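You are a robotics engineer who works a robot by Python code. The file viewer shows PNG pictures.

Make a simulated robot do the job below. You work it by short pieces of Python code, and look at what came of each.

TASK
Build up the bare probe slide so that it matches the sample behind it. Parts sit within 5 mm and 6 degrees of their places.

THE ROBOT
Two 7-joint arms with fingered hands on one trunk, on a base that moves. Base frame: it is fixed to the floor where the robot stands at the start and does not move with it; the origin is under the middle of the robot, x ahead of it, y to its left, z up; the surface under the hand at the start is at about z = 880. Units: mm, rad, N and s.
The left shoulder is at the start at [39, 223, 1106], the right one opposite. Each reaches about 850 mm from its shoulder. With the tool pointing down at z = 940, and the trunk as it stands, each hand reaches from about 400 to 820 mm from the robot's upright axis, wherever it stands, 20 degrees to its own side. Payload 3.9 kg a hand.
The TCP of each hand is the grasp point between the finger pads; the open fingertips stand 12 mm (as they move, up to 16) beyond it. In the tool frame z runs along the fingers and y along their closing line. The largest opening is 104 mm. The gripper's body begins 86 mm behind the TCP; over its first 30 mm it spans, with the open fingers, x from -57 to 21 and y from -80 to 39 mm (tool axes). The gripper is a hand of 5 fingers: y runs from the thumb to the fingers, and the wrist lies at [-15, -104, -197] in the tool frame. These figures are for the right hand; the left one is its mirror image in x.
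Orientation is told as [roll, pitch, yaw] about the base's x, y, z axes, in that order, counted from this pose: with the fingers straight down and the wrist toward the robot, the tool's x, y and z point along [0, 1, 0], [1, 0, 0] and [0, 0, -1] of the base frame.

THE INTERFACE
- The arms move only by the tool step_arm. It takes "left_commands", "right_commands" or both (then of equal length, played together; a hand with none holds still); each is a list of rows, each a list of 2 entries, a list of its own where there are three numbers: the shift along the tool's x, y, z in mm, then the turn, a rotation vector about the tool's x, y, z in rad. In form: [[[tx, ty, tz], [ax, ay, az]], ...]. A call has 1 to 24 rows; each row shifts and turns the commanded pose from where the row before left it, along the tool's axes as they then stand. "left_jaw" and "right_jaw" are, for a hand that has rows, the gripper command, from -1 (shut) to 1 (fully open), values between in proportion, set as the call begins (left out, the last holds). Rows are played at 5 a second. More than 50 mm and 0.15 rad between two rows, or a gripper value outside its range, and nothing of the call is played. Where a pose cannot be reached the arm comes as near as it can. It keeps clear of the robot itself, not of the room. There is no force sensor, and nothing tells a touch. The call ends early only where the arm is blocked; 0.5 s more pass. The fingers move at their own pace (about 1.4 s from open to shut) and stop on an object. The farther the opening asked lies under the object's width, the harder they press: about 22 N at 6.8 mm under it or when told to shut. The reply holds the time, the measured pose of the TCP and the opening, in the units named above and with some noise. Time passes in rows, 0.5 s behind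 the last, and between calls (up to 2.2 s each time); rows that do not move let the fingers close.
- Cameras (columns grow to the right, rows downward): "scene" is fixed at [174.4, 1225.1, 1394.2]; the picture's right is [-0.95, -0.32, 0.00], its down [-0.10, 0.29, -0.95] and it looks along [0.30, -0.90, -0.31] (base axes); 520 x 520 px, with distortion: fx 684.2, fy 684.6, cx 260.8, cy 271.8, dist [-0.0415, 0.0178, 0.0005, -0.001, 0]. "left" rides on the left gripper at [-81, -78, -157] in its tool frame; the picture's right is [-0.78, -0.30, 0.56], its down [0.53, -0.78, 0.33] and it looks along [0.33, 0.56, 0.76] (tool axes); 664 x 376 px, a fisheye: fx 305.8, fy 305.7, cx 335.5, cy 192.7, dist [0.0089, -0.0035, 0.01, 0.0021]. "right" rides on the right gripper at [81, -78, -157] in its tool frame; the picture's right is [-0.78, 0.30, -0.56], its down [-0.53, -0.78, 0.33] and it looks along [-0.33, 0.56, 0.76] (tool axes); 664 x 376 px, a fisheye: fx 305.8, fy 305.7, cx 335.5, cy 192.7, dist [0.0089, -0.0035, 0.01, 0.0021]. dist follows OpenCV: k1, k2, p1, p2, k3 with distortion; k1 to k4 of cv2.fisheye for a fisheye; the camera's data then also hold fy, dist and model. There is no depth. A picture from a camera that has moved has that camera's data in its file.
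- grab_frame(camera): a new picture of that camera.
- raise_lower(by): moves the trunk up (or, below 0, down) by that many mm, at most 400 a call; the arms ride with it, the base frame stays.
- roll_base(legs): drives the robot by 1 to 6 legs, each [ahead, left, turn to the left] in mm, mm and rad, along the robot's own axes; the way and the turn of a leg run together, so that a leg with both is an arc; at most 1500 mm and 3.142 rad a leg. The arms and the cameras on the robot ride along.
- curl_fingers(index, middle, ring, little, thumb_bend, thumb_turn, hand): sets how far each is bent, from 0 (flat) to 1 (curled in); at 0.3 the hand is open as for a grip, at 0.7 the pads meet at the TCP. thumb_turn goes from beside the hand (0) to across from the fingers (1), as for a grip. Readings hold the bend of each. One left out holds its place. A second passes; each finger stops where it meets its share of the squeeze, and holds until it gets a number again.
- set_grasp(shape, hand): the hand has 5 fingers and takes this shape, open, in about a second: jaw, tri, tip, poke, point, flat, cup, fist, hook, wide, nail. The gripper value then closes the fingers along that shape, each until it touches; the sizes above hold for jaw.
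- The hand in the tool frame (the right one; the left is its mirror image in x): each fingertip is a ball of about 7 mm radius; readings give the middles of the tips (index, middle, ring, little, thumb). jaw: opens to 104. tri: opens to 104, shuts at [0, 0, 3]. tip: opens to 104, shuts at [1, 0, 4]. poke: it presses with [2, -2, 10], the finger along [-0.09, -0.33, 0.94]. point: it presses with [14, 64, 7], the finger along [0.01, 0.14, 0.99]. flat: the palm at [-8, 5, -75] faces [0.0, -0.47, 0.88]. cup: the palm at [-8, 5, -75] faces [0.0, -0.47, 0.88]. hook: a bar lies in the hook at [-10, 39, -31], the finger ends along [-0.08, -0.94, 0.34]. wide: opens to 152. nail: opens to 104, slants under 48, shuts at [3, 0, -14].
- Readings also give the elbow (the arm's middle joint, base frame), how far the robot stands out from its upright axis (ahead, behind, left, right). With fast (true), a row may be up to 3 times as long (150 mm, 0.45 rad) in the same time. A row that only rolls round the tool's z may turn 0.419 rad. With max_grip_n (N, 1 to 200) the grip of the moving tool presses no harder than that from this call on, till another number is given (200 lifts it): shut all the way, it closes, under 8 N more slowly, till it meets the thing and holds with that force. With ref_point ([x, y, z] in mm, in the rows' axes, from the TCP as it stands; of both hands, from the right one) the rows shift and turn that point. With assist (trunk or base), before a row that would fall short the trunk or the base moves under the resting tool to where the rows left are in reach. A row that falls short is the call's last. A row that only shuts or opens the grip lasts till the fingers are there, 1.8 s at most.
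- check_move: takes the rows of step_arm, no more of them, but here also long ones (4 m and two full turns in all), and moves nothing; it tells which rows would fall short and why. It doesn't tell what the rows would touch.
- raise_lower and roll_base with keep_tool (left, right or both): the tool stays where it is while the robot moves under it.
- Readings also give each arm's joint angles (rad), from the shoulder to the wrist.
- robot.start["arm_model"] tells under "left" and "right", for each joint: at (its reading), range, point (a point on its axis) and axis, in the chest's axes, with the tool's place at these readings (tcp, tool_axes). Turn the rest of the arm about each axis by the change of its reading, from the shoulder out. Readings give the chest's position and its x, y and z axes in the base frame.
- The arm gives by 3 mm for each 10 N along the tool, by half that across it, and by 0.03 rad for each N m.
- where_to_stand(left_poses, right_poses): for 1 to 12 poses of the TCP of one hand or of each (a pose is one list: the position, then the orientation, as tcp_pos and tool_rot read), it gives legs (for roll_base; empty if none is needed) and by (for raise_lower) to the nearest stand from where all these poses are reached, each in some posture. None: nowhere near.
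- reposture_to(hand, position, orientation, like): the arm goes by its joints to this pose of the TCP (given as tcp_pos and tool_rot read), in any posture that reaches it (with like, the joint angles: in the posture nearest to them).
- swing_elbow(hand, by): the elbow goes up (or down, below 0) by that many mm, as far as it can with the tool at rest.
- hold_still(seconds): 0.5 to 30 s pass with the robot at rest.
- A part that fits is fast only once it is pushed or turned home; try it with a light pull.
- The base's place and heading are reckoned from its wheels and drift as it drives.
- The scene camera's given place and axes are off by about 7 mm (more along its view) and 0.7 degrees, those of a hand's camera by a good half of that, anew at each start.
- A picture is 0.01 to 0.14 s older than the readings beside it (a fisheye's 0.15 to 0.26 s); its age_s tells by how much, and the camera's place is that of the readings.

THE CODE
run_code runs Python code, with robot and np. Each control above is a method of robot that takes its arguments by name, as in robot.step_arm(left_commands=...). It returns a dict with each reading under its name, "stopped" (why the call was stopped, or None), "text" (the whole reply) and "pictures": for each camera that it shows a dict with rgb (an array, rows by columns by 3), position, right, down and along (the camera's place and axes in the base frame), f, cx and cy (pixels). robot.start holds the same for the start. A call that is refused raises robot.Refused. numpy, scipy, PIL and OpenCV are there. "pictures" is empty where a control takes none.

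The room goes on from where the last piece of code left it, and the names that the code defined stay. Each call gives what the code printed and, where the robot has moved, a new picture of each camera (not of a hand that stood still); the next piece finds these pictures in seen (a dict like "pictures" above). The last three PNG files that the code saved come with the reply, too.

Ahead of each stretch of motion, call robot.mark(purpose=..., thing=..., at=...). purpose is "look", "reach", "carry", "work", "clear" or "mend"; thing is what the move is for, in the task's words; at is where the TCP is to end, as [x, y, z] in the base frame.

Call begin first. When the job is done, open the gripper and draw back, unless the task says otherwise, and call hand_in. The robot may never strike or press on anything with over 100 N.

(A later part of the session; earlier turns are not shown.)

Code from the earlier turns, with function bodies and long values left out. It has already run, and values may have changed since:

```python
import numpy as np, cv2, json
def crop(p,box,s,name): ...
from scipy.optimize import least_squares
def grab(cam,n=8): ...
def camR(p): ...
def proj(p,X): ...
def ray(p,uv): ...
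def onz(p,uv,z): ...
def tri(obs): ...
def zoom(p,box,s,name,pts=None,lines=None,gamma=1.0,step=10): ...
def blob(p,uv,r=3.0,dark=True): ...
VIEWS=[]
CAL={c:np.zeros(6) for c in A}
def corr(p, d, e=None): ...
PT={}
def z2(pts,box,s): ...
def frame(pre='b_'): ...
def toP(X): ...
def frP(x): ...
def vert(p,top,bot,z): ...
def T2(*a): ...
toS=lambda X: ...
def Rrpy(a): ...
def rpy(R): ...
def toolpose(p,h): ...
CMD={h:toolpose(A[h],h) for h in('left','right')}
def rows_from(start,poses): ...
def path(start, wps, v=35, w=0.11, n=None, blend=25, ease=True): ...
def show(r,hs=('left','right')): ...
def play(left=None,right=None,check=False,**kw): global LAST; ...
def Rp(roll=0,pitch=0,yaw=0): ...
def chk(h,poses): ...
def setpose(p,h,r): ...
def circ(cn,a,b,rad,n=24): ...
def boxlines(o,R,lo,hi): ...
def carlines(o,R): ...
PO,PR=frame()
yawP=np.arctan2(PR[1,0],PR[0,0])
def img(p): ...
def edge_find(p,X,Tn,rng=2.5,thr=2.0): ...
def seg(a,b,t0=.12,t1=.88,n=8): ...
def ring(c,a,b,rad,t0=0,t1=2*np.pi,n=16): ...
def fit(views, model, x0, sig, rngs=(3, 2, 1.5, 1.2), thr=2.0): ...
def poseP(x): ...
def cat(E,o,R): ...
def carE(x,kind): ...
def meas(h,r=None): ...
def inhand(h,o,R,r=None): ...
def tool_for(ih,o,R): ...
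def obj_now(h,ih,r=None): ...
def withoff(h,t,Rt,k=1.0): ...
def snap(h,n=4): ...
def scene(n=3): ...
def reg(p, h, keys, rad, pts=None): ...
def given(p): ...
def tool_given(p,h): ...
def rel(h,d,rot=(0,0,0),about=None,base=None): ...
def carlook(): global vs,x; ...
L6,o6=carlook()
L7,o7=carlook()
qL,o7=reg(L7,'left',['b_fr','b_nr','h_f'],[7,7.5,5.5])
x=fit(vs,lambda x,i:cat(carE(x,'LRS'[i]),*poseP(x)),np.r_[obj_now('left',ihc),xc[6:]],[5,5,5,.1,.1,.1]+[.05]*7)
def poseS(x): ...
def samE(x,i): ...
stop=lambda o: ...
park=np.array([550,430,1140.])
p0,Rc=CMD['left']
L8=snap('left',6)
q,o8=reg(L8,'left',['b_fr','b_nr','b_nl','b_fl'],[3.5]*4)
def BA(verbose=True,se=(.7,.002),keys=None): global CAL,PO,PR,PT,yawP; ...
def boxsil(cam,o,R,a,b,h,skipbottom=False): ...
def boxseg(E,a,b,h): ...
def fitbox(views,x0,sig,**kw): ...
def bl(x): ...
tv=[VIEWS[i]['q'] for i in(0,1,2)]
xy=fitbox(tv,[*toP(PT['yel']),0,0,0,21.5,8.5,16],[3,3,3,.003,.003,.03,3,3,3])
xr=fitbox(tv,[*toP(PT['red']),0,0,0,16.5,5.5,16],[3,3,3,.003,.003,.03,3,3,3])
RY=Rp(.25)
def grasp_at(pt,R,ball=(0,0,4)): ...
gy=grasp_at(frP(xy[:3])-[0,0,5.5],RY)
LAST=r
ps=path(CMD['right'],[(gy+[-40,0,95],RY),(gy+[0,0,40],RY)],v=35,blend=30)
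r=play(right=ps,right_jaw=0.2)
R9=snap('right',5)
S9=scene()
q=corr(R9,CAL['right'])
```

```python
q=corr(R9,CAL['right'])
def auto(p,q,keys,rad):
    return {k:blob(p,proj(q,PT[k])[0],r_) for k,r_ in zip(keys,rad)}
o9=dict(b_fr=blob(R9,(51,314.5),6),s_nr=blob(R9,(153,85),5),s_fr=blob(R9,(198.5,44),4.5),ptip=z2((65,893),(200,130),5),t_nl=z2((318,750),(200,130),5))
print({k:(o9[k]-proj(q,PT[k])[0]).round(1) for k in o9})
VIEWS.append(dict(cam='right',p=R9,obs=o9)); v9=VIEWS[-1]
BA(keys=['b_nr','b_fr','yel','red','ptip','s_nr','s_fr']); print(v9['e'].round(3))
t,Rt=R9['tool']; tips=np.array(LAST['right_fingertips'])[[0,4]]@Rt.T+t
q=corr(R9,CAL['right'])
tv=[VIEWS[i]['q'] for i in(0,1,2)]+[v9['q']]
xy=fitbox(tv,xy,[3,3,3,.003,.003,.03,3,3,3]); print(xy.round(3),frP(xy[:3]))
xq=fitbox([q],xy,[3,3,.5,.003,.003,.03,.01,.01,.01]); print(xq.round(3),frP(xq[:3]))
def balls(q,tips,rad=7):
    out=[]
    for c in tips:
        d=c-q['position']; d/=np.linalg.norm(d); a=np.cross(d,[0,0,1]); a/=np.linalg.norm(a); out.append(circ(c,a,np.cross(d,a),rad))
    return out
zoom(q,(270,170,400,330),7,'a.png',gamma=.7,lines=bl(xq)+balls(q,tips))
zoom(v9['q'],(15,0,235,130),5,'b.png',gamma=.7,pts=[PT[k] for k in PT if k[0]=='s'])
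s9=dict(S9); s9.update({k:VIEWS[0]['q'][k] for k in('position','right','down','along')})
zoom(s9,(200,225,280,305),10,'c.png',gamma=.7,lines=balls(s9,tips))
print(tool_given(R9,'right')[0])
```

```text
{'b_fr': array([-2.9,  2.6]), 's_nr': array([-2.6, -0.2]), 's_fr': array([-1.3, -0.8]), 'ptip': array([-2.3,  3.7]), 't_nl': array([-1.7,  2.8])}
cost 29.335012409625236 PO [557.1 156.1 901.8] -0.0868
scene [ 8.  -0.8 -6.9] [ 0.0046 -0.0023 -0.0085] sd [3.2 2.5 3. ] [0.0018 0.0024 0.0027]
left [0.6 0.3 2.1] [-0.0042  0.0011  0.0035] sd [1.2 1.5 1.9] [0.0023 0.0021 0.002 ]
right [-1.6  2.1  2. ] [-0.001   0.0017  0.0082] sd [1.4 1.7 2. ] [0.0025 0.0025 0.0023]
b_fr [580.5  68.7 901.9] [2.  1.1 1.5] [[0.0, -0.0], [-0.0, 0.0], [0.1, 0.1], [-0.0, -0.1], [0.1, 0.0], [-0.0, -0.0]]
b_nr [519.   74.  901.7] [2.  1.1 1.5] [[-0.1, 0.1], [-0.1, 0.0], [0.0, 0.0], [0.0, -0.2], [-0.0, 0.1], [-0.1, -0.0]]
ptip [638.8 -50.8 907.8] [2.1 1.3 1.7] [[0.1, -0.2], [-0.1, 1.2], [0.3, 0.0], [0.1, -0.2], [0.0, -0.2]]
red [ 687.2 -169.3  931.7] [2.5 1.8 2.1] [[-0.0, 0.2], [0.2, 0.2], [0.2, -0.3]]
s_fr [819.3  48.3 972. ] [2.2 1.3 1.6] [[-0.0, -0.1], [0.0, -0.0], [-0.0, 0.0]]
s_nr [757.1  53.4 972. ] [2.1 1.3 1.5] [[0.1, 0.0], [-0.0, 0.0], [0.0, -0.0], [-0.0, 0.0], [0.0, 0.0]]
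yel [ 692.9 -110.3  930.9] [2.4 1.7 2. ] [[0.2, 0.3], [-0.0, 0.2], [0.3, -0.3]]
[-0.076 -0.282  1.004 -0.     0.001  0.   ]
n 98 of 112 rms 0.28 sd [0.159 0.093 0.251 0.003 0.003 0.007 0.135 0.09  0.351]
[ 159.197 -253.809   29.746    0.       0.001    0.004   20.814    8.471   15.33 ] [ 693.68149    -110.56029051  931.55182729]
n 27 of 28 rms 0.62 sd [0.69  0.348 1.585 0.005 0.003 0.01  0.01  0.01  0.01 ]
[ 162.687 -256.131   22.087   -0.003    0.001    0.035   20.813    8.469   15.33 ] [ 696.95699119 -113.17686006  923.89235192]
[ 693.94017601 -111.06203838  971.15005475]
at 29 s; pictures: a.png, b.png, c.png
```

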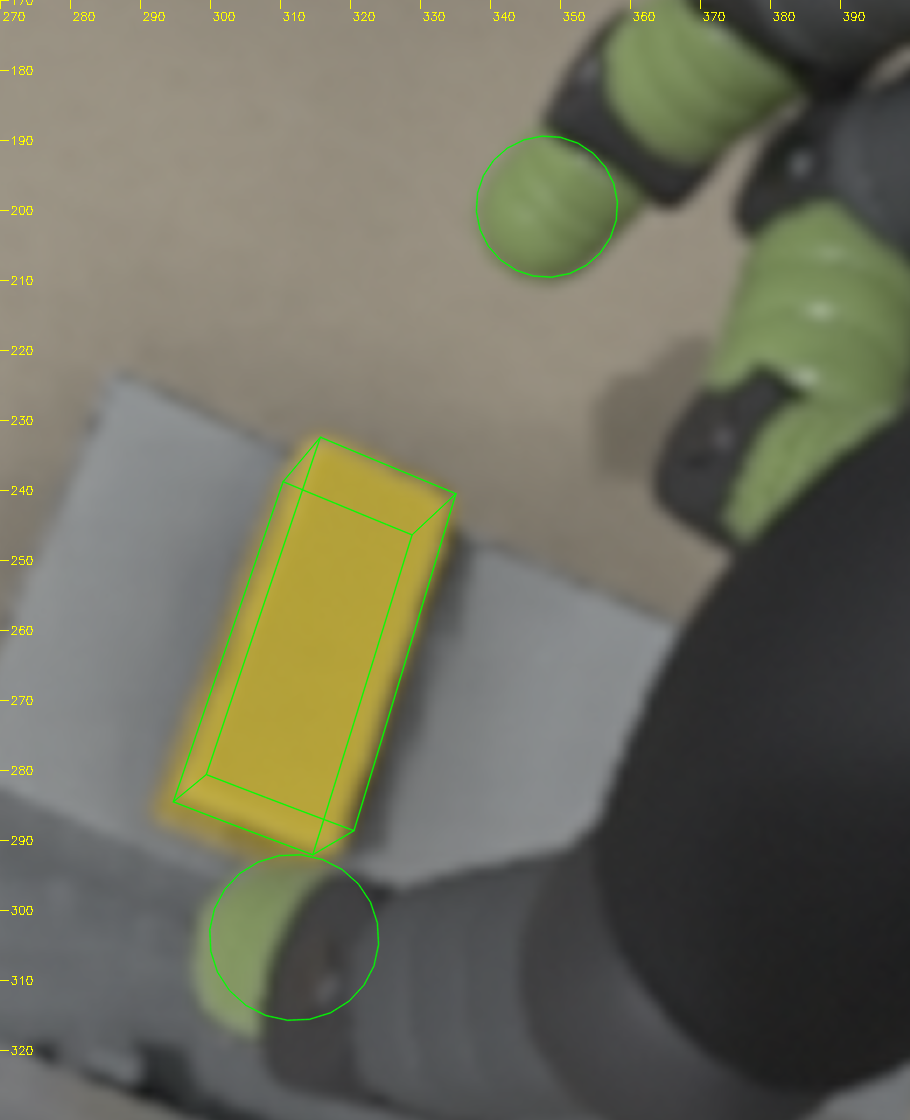

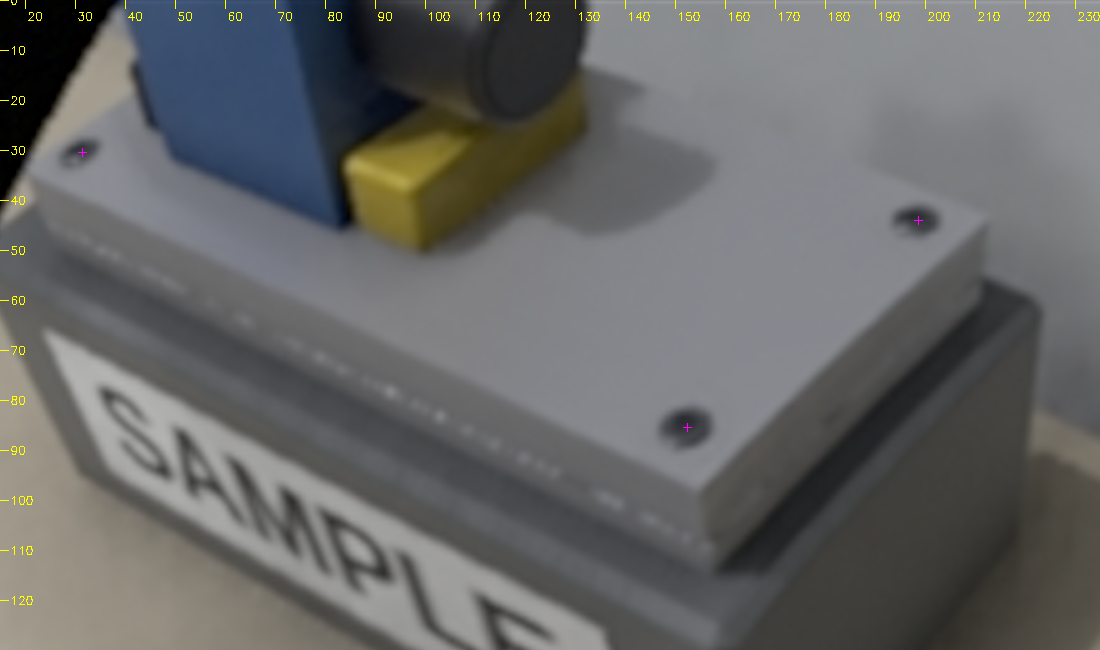

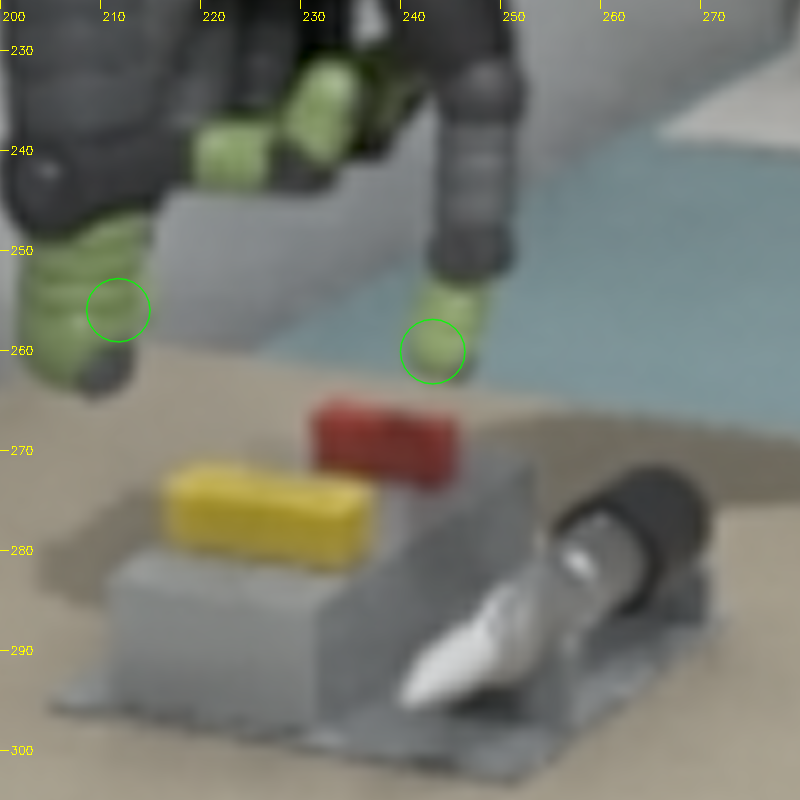

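```python
def chan(p,kind):
    q=dict(p); im=img(p); R_,G_,B_=im[...,0],im[...,1],im[...,2]; s=R_+G_+B_+30
    c={'y':((R_+G_)/2-B_),'r':(R_-G_),'b':(B_-R_)}[kind]
    q['f32']=np.repeat(c[...,None],3,2).astype(np.float32); return q
xy=fitbox([chan(p,'y') for p in tv],xy,[3,3,3,.003,.003,.03,3,3,3]); print(xy.round(3),frP(xy[:3]))
gy=grasp_at(frP(xy[:3])-[0,0,6],RY,(0.3,-.6,3.7)); print(gy)
t,Rt=withoff('right',gy,RY); t[2]=gy[2]
r=play(right=path(CMD['right'],[(t+[0,0,20],Rt),(t,Rt)],v=11,blend=8))
R10=snap('right',4); S10=scene()
def tipsw(h='right',idx=(0,4)):
    t,Rt=meas(h); return np.array(LAST[h+'_fingertips'])[list(idx)]@Rt.T+t
print((tipsw()-frP(xy[:3]))@PR)
q=corr(R10,CAL['right'])
zoom(q,(270,160,410,330),6,'a.png',gamma=.7,lines=bl(xy)+balls(q,tipsw()))
zoom(S10,(200,235,280,305),10,'c.png',gamma=.7,lines=balls(S10,tipsw()))
```

```text
n 112 of 112 rms 0.28 sd [0.144 0.076 0.229 0.003 0.003 0.005 0.132 0.069 0.3  ]
[ 159.055 -254.013   29.487    0.001    0.002   -0.002   21.129    8.341   14.076] [ 693.52306828 -110.75130762  931.29223567]
[ 694.01684263 -112.00461836  928.80299045]
t 30.4 stopped None
right [695.0, -112.5, 931.5] [0.256, -0.002, -0.083] cmd [ 697.  -113.8  928.8] [ 0.253  0.001 -0.088] w 62.6 [[0.2, 37.6, 3.9], [-8.6, -4.0, -46.8], [-25.5, -8.2, -54.9], [-37.0, -7.9, -61.8], [0.5, -39.2, 3.6]]
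[[ 39.22559165  -0.2882213   -3.4392869 ]
 [-37.57524288  -0.36960186  -3.22670047]]
at 30 s; pictures: scene, right, a.png, c.png
```

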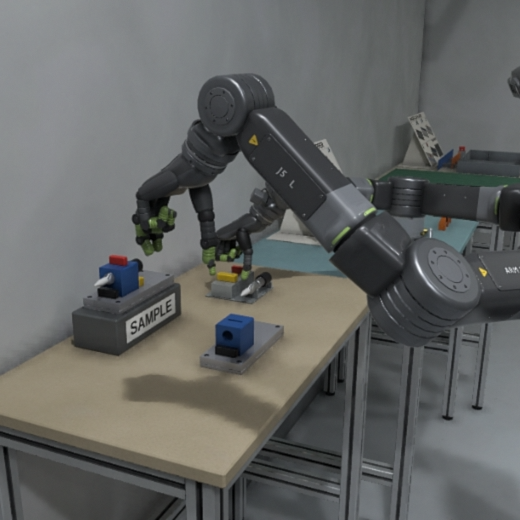

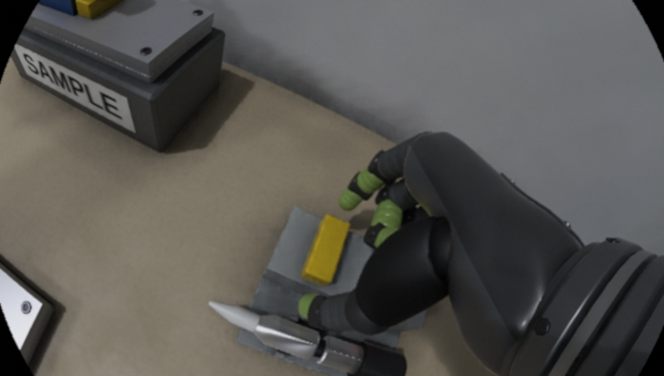

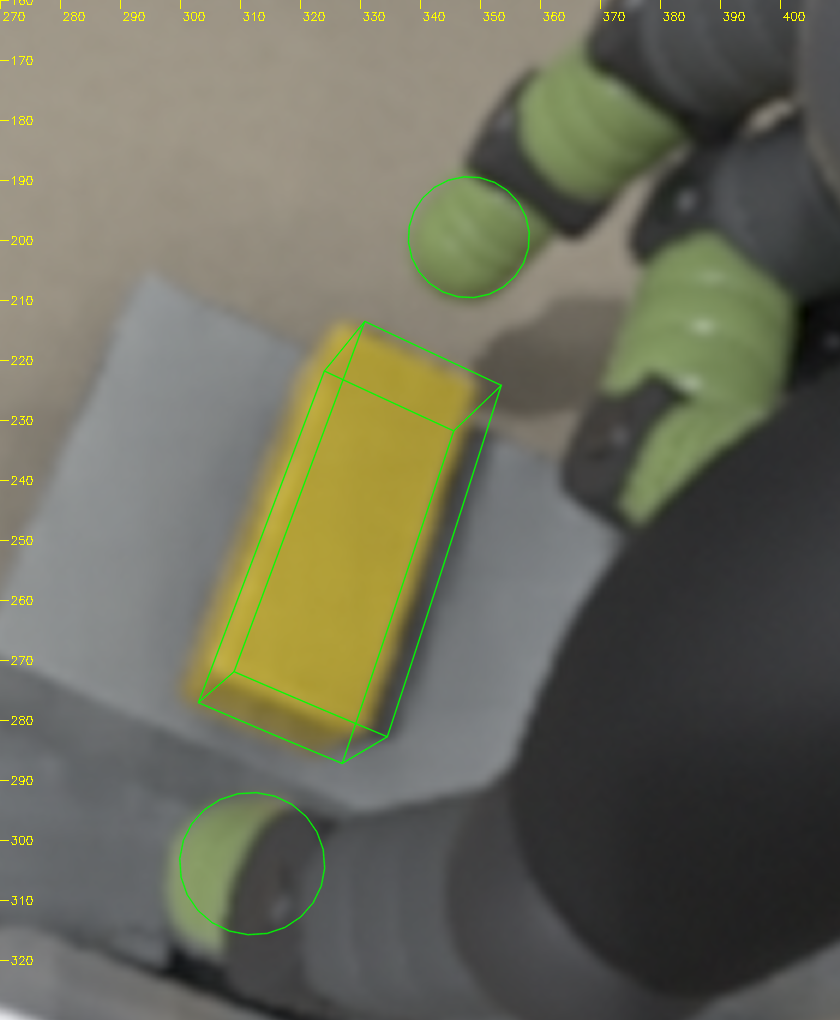

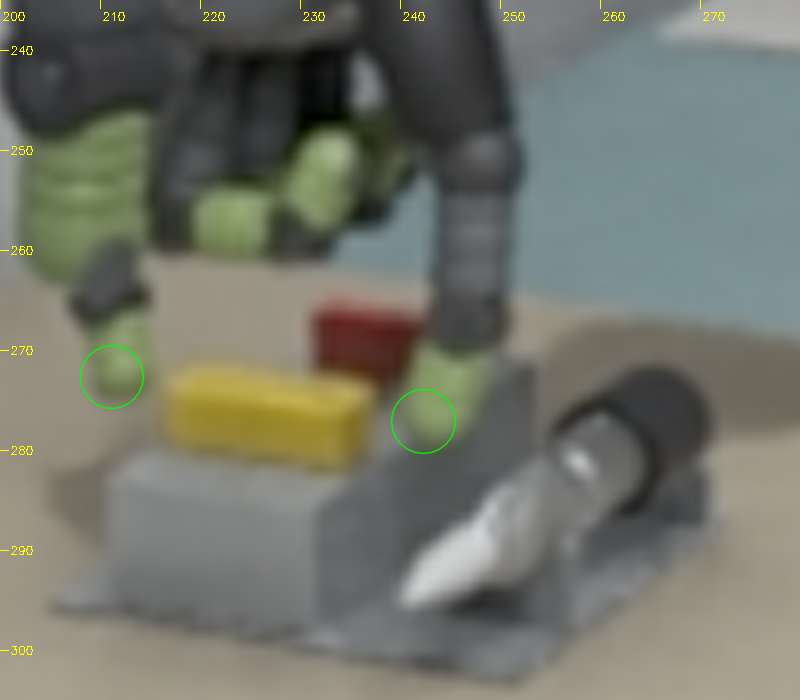

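```python
def truetool(p,q,h):
    # p: view posed by the readings, q: same view registered on the room
    c=corr(p,CAL[h]); dR=camR(q).T@camR(c); t,Rt=p['tool']
    return q['position']+dR@(t-c['position']),dR@Rt
def reg2(p,h,keys,rad,extra=None,se=(.9,.002)):
    q=corr(p,CAL[h]); X=np.array([PT[k] for k in keys]); u0=proj(q,X); U=np.array([blob(p,u,r_) for u,r_ in zip(u0,rad)])
    e=np.zeros(6)
    for rg in((4,2,1.5) if extra else (0,)):
        q=corr(p,CAL[h],e); M=[]
        if extra: M=[(Xe,edge_find(dict(q,f32=img(chan(p,ch) if ch else p)),Xe,Te,rng=rg)) for (Xe,Te),ch in extra]
        def f(e):
            q=corr(p,CAL[h],e)
            return np.concatenate([((proj(q,X)-U)/.2).ravel(),e/np.array([se[0]]*3+[se[1]]*3)]+[(((proj(q,Xe)-m[0])*m[1]).sum(1)/.6)[m[2]] for Xe,m in M])
        e=least_squares(f,e,loss='soft_l1',x_scale=[1]*3+[.002]*3).x
    q=corr(p,CAL[h],e); print(h,'reg',(U-u0).round(1).tolist(),'->',(U-proj(q,X)).round(1).tolist(),e.round(3)); return q,dict(zip(keys,U))
def boxE(p,x): return cat(boxseg(boxsil(p,*poseP(x),*x[6:9]),*x[6:9]),*poseP(x))
q,o10=reg2(R10,'right',['b_fr','s_nr','s_fr'],[8,7,6],extra=[(boxE(corr(R10,CAL['right']),xy),'y')])
t,Rt=truetool(R10,q,'right'); print(t,rpy(Rt),meas('right')[0],tool_given(R10,'right')[0])
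tp=np.array(LAST['right_fingertips'])[[0,4]]@Rt.T+t; print((tp-frP(xy[:3]))@PR)
zoom(q,(270,160,410,330),6,'a.png',gamma=.7,lines=bl(xy)+balls(q,tp))
zoom(S10,(200,235,280,305),10,'c.png',gamma=.7,lines=balls(S10,tp)+bl(xy))
```

```text
right reg [[4.0, -1.3], [0.5, 4.2], [-0.8, 4.2]] -> [[0.1, 0.1], [0.0, -0.1], [-0.0, 0.1]] [ 2.277 -0.582 -4.737 -0.     0.     0.002]
[ 693.32959364 -113.57197324  936.41275932] [ 0.25649569 -0.00201427 -0.08461216] [ 695.  -112.5  931.5] [ 695.43779444 -112.12112449  930.05673403]
[[ 37.65659963  -1.55982382   1.47459505]
 [-39.14426913  -1.51757051   1.68619149]]
at 30 s; pictures: a.png, c.png
```

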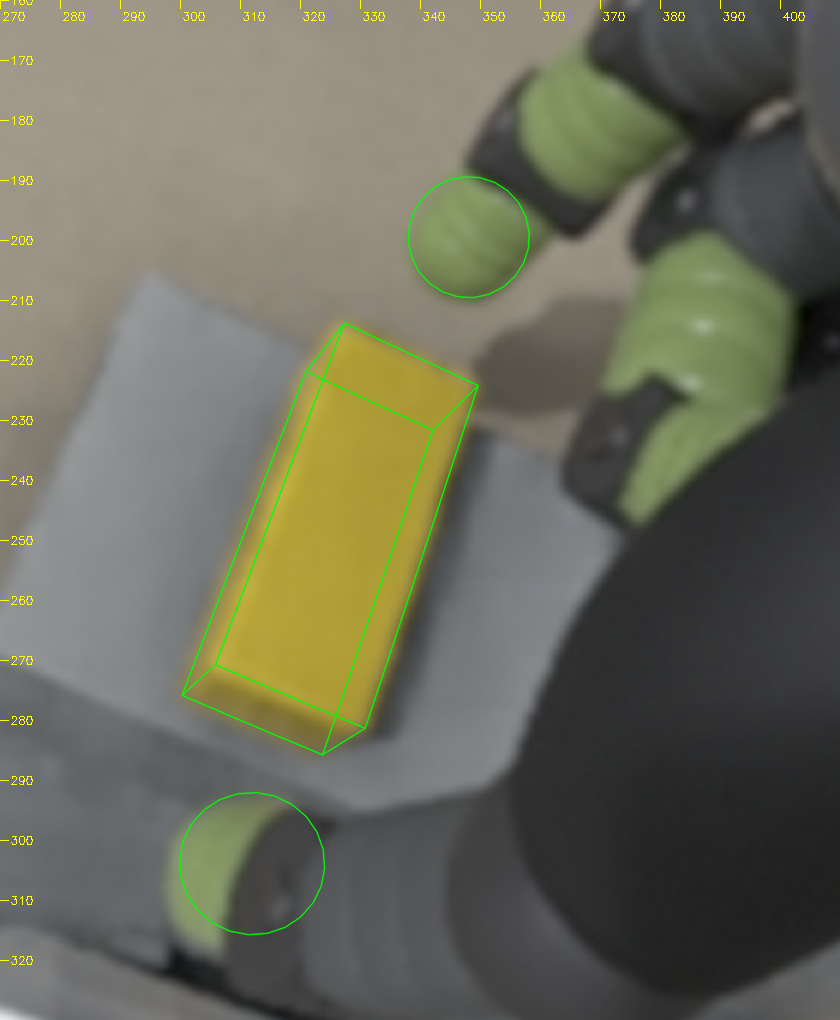

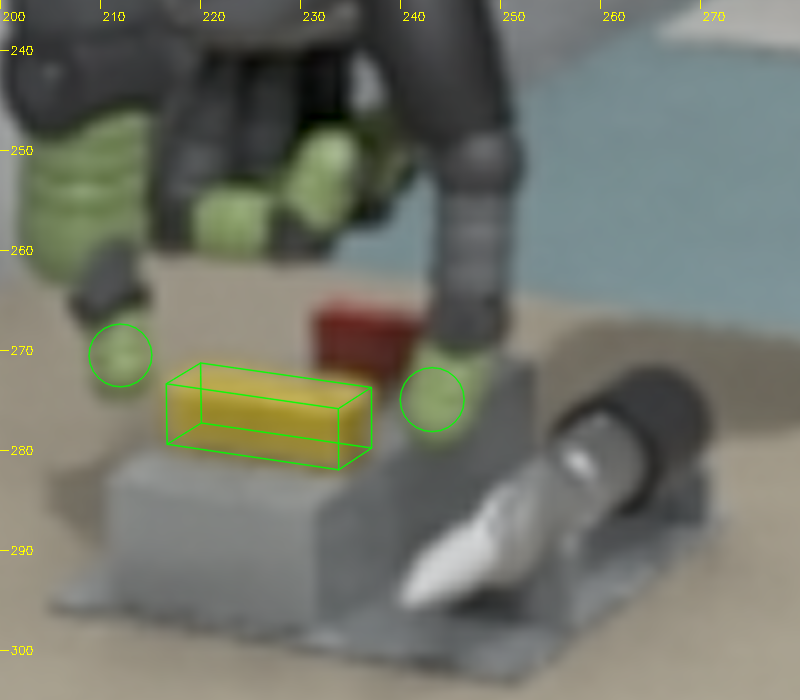

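```python
R11=snap('right',4); S11=scene(); L11=snap('left',4)
q,o11=reg2(R11,'right',['b_fr','s_nr','s_fr'],[8,7,6],extra=[(boxE(corr(R11,CAL['right']),xy),'y')])
print(tool_given(R11,'right')[0],R11['age_s'],R10['age_s'])
print({k:(o11[k]-o10[k]).round(2) for k in o10})
print(LAST['text'])
zoom(corr(R11,CAL['right']),(0,0,332,376),3,'a.png',gamma=.7,pts=[PT[k] for k in PT if k[0] not in 'ck'])
zoom(v9['q'],(0,0,332,376),3,'b.png',gamma=.7,pts=[PT[k] for k in PT if k[0] not in 'ck'])
```

```text
right reg [[4.0, -1.3], [0.5, 4.2], [-0.8, 4.2]] -> [[0.1, 0.1], [0.0, -0.1], [-0.0, 0.0]] [ 2.278 -0.597 -4.747 -0.     0.     0.002]
[ 695.43779444 -112.12112449  930.05673403] 0.24 0.24
{'b_fr': array([0., 0.]), 's_nr': array([-0.,  0.]), 's_fr': array([-0.01, -0.  ])}
t: 30.4
left_tcp_pos: [550.4, 429.0, 1142.5]
left_tool_rot: [-0.002, 0.002, -0.24]
left_width: 80.4
left_shape: tri
left_bend: [0.4, 0.4, 0.95, 0.97, 0.39, 0.99]
left_fingertips: [[-9.3, 46.2, 3.4], [8.8, 45.6, 3.5], [24.8, -6.4, -56.2], [36.7, -9.4, -62.4], [-0.4, -47.0, 3.1]]
left_joint angles: [1.843, 1.021, -0.991, 1.253, 1.433, -1.641, -0.031]
left_elbow: [220.6, 495.2, 1152.8]
right_tcp_pos: [695.0, -112.5, 931.5]
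right_tool_rot: [0.256, -0.002, -0.083]
right_width: 62.6
right_shape: tip
right_bend: [0.46, 0.93, 0.95, 0.96, 0.46, 1.0]
right_fingertips: [[0.2, 37.6, 3.9], [-8.6, -4.0, -46.8], [-25.5, -8.2, -54.9], [-37.0, -7.9, -61.8], [0.5, -39.2, 3.6]]
right_joint angles: [1.593, 0.457, -1.37, 1.18, 1.11, -1.084, 0.942]
right_elbow: [344.7, -348.3, 1083.3]
right joints allow a turn about the tool's z of: [1.222, -1.222]
trunk travel left (down, up): [-225.0, 166.0]
robot x, y, heading: [-0.7, -1.5, 0.003]
stands out: [751.0, 405.0, 567.0, 423.0]
chest position: [2.9, 1.8, 1108.2]
chest axes: [[0.9946, -0.0001, -0.104], [0.0, 1.0, -0.0012], [0.104, 0.0012, 0.9946]]
at 30 s; pictures: a.png, b.png
```

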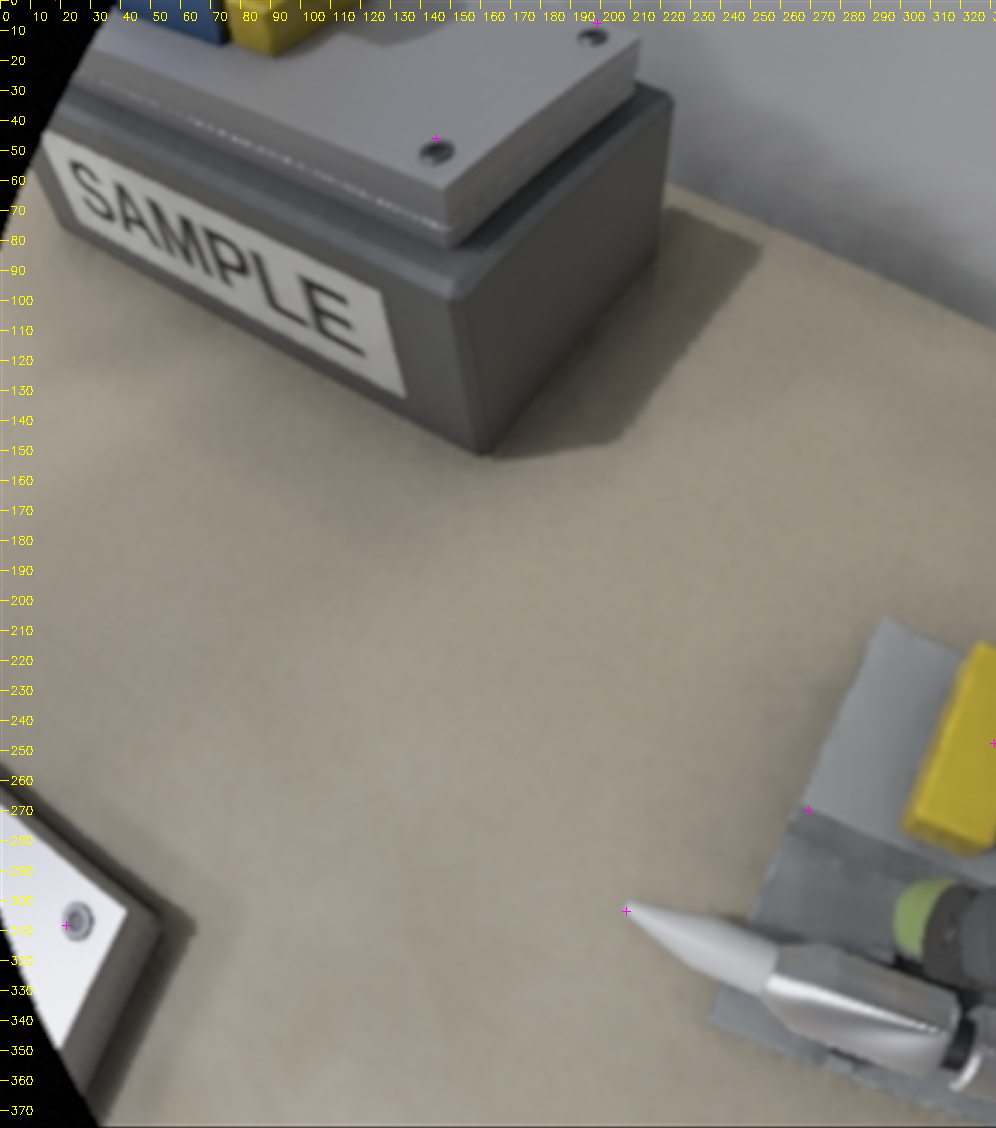

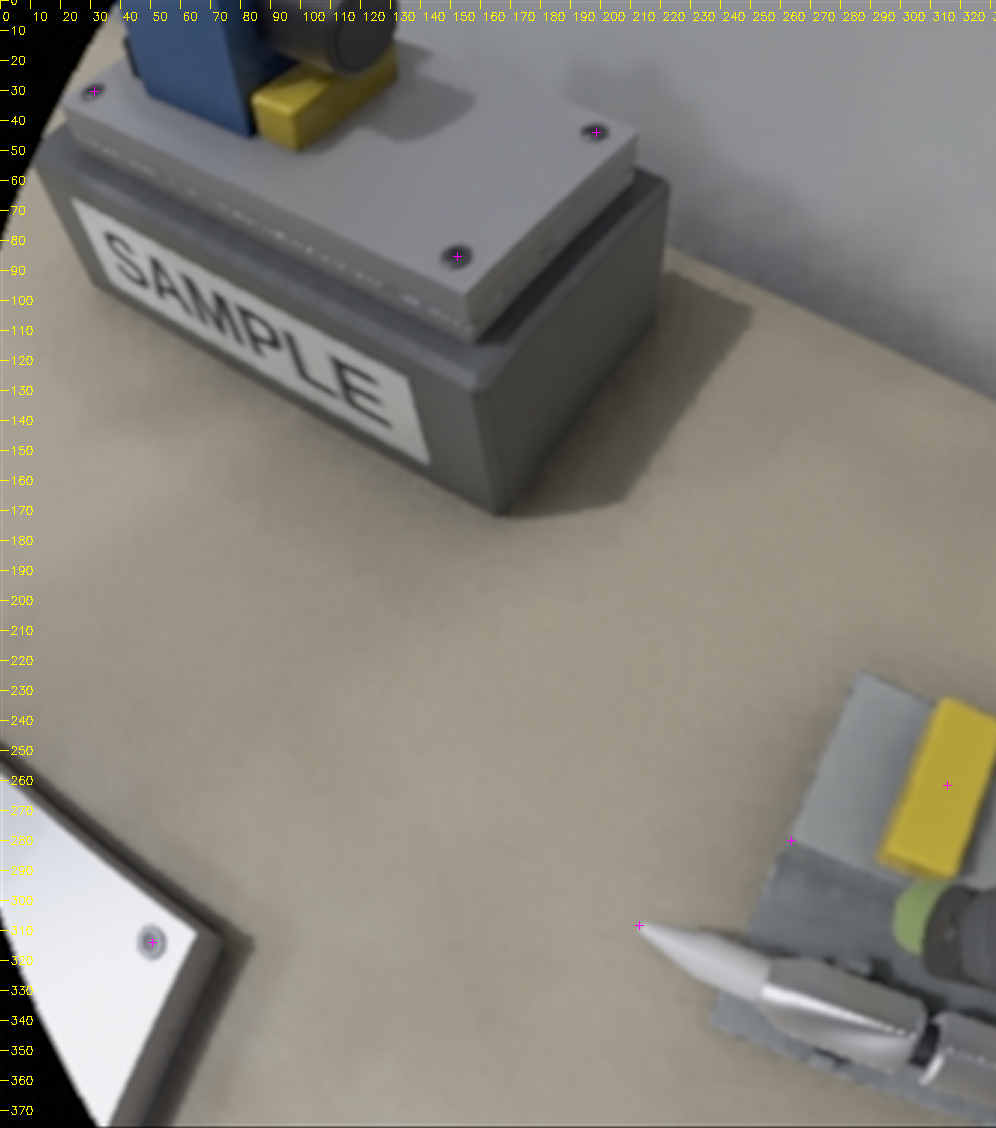

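```python
def settle(s=.7):
    global LAST
    LAST=robot.hold_still(seconds=s); show(LAST,['right'])
settle()
R11=snap('right',4); S11=scene(); L11=snap('left',4); print(tool_given(R11,'right')[0],tool_given(L11,'left')[0],meas('left')[0])
q,o11=reg2(R11,'right',['b_fr','s_nr','s_fr'],[8,7,6],extra=[(boxE(corr(R11,CAL['right']),xy),'y')])
t,Rt=truetool(R11,q,'right'); print(t,rpy(Rt))
tp=np.array(LAST['right_fingertips'])[[0,4]]@Rt.T+t; print((tp-frP(xy[:3]))@PR)
ql,ol=reg(L11,'left',['b_fr','b_nr','b_nl','b_fl'],[3.5]*4)
zoom(q,(270,160,410,330),6,'a.png',gamma=.7,lines=bl(xy)+balls(q,tp))
zoom(S11,(200,235,280,305),10,'c.png',gamma=.7,lines=balls(S10,tp)+bl(xy))
```

```text
t 31.1 stopped None
right [694.1, -113.3, 932.0] [0.256, -0.002, -0.083] cmd [ 697.  -113.8  928.8] [ 0.253  0.001 -0.088] w 62.6 [[0.2, 37.6, 3.9], [-8.6, -4.0, -46.8], [-25.5, -8.2, -54.9], [-37.0, -7.9, -61.8], [0.5, -39.2, 3.6]]
[ 695.25940716 -112.39969067  932.12596268] [ 550.63207534  429.16785457 1142.17334287] [ 550.4  429.1 1142.5]
right reg [[0.5, 0.6], [0.4, -0.1], [0.3, -0.0]] -> [[0.0, 0.3], [0.1, -0.1], [0.1, 0.0]] [-0.431 -0.007 -0.145 -0.001  0.001  0.001]
[ 693.85189791 -112.9893584   931.96897124] [ 0.25590523 -0.00188131 -0.08427466]
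[[ 38.12549124  -0.92360721  -2.97489114]
 [-38.67535891  -0.90705838  -2.7532096 ]]
left reg [[0.1, 0.3], [0.2, 0.5], [-0.0, 0.4], [0.1, 0.5]] [ 0.111 -0.229  0.065  0.001 -0.    -0.   ]
at 31 s; pictures: scene, a.png, c.png
```

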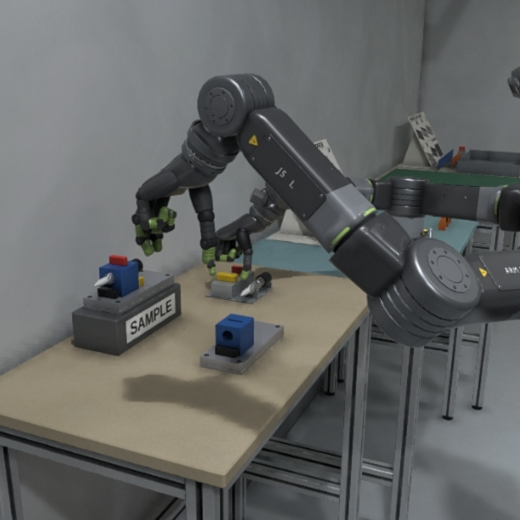

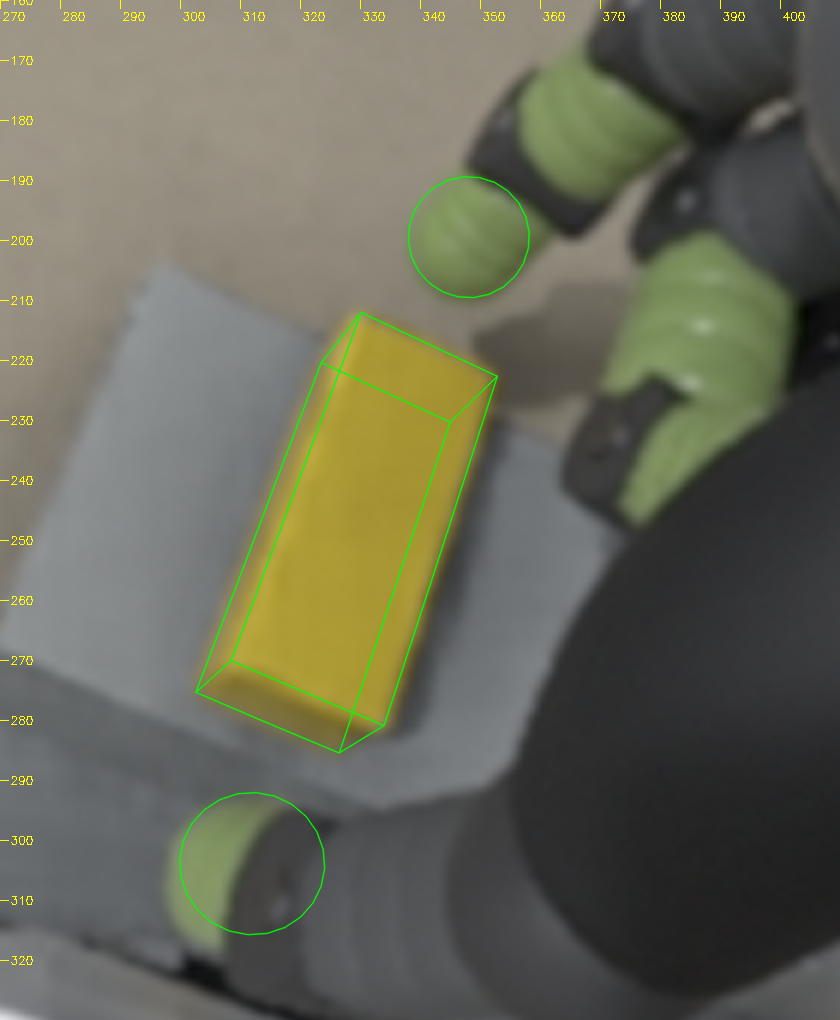

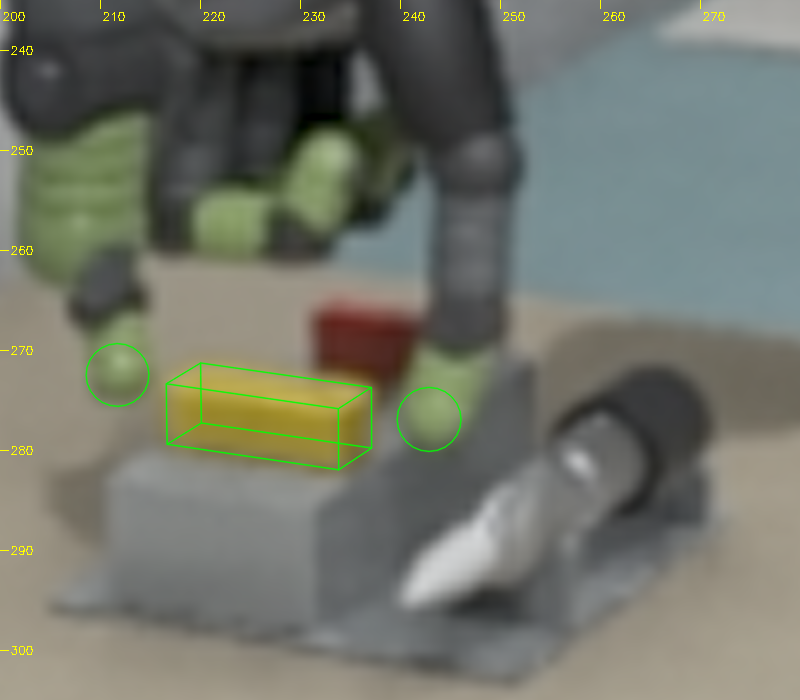

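```python
VIEWS.append(dict(cam='right',p=R11,obs=o11)); VIEWS.append(dict(cam='left',p=L11,obs=ol))
r=play(right=[rel('right',[.2,.7,-2.4]),rel('right',[.2,.9,-3.2])])
r=play(right=[CMD['right']]*3,right_jaw=-1)
R12=snap('right',4); S12=scene()
q,o12=reg2(R12,'right',['b_fr','s_nr','s_fr'],[8,7,6])
print((tipsw()-frP(xy[:3]))@PR)
zoom(q,(270,160,410,330),6,'a.png',gamma=.7,lines=bl(xy)+balls(q,tipsw()))
zoom(S12,(200,235,280,305),10,'c.png',gamma=.7)
```

```text
t 31.8 stopped None
right [695.3, -113.5, 928.4] [0.256, -0.002, -0.083] cmd [ 697.3 -112.9  925.6] [ 0.253  0.001 -0.088] w 62.6 [[0.2, 37.6, 3.9], [-8.6, -4.0, -46.8], [-25.5, -8.2, -54.9], [-37.0, -7.9, -61.8], [0.5, -39.2, 3.6]]
t 33.7 stopped None
right [695.6, -113.3, 928.2] [0.256, -0.004, -0.083] cmd [ 697.3 -112.9  925.6] [ 0.253  0.001 -0.088] w 35.5 [[-1.3, 25.6, 4.2], [-9.3, -2.8, -53.4], [-24.4, -6.6, -61.3], [-35.5, -7.9, -65.5], [-0.3, -26.9, 2.9]]
right reg [[0.7, 0.2], [0.4, -0.7], [0.2, -0.7]] -> [[0.1, 0.0], [0.0, -0.1], [-0.1, 0.0]] [-0.603  0.26   0.117 -0.002 -0.     0.002]
[[ 27.90809989  -2.45445832  -7.38210202]
 [-24.5995913   -2.0183459   -6.08126686]]
at 34 s; pictures: scene, right, a.png, c.png
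```

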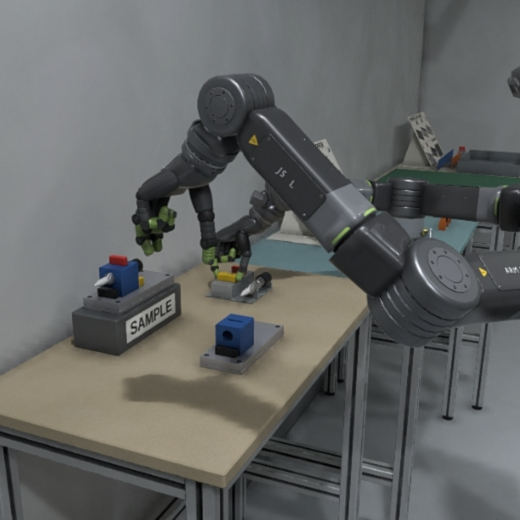

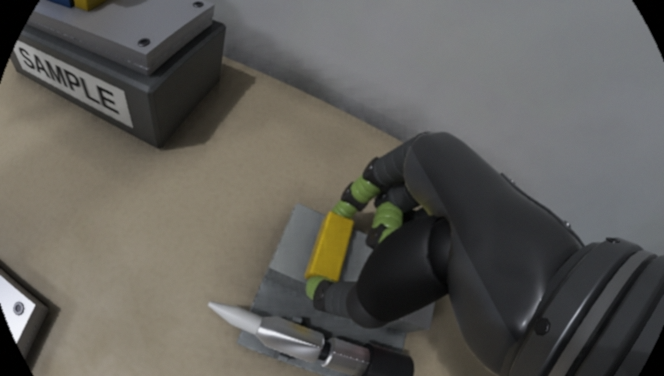

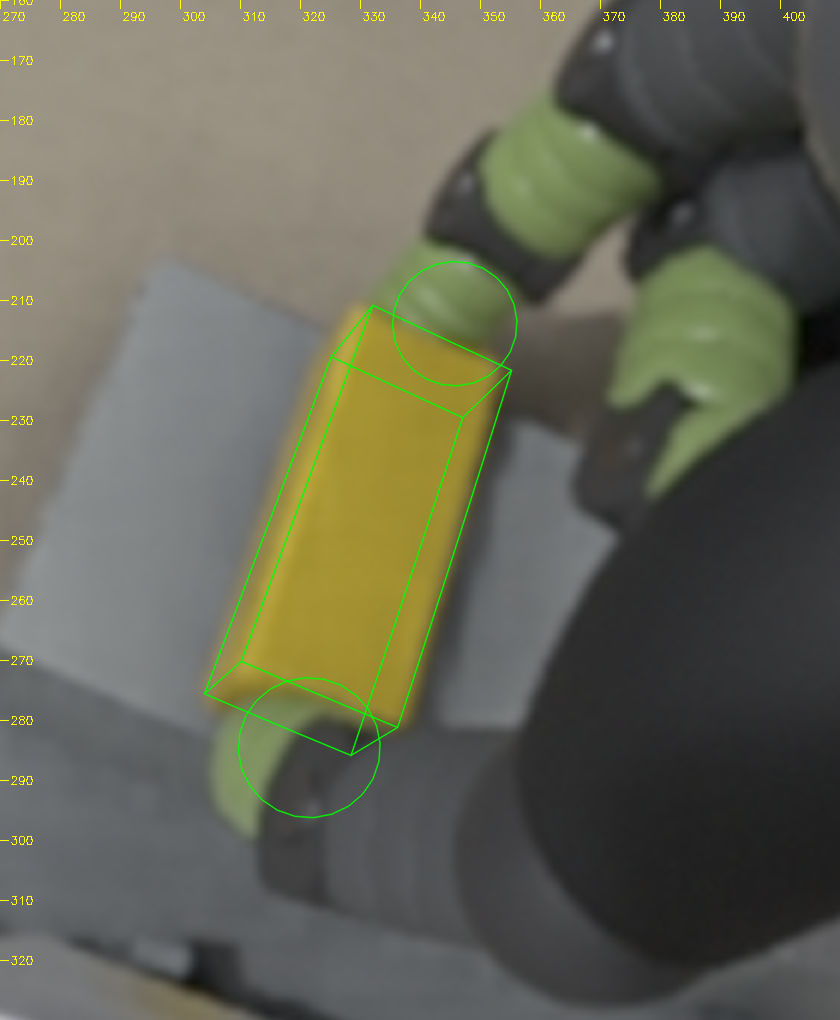

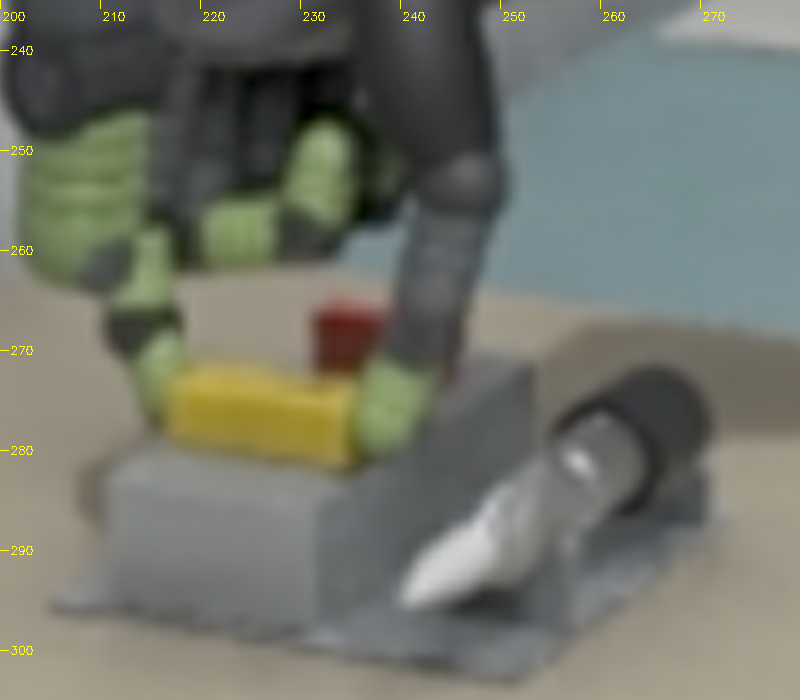

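```python
ihy=inhand('right',*poseP(xy))
robot.mark(purpose='carry',thing='yellow stop',at=tool_for(ihy,frP([-.15,-5.8,14]),PR)[0].tolist())
t,Rt=withoff('right',*tool_for(ihy,frP([-.15,-7,80]),PR))
p0,Rc=CMD['right']
ps=[rel('right',[0,0,d]) for d in(2,7,14,23)]
ps+=path(ps[-1],[(p0+[0,0,55],Rc),(t+[8,-30,4],Rt),(t,Rt)],v=30,blend=20)
ps+=[ps[-1]]*2
print(len(ps),play(right=ps,check=True))
r=play(right=ps)
R13=snap('right',5); S13=scene(5); L13=snap('left',4)
xo=np.r_[obj_now('right',ihy),xy[6:]]; print(xo.round(3))
zoom(corr(R13,CAL['right']),(130,170,410,376),4,'a.png',gamma=.7,lines=bl(xo),pts=[PT[k] for k in PT if k[:2] in('b_','h_')])
zoom(S13,(205,255,295,365),9,'b.png',gamma=.7)
zoom(corr(L13,CAL['left']),(500,40,664,200),6,'c.png',gamma=.7)
```

```text
21 every row is in reach
right fingertips at the last pose, as now bent (base frame): [[583.0, 145.0, 974.0], [553.0, 126.0, 1027.0], [548.0, 109.0, 1031.0], [546.0, 97.0, 1033.0], [532.0, 150.0, 975.0]]
t 38.1 stopped None
right [558.9, 147.9, 978.5] [0.254, -0.002, -0.083] cmd [560.1 147.  976.1] [ 0.252 -0.001 -0.086] w 36.1 [[6.4, 25.0, 3.4], [-9.5, -2.6, -58.3], [-26.8, -4.9, -64.2], [-36.7, -5.7, -70.9], [-0.8, -26.6, 3.1]]
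[ 0.22  -5.648 79.787 -0.001  0.004 -0.002 21.129  8.341 14.076]
at 38 s; pictures: scene, right, a.png, b.png, c.png
```

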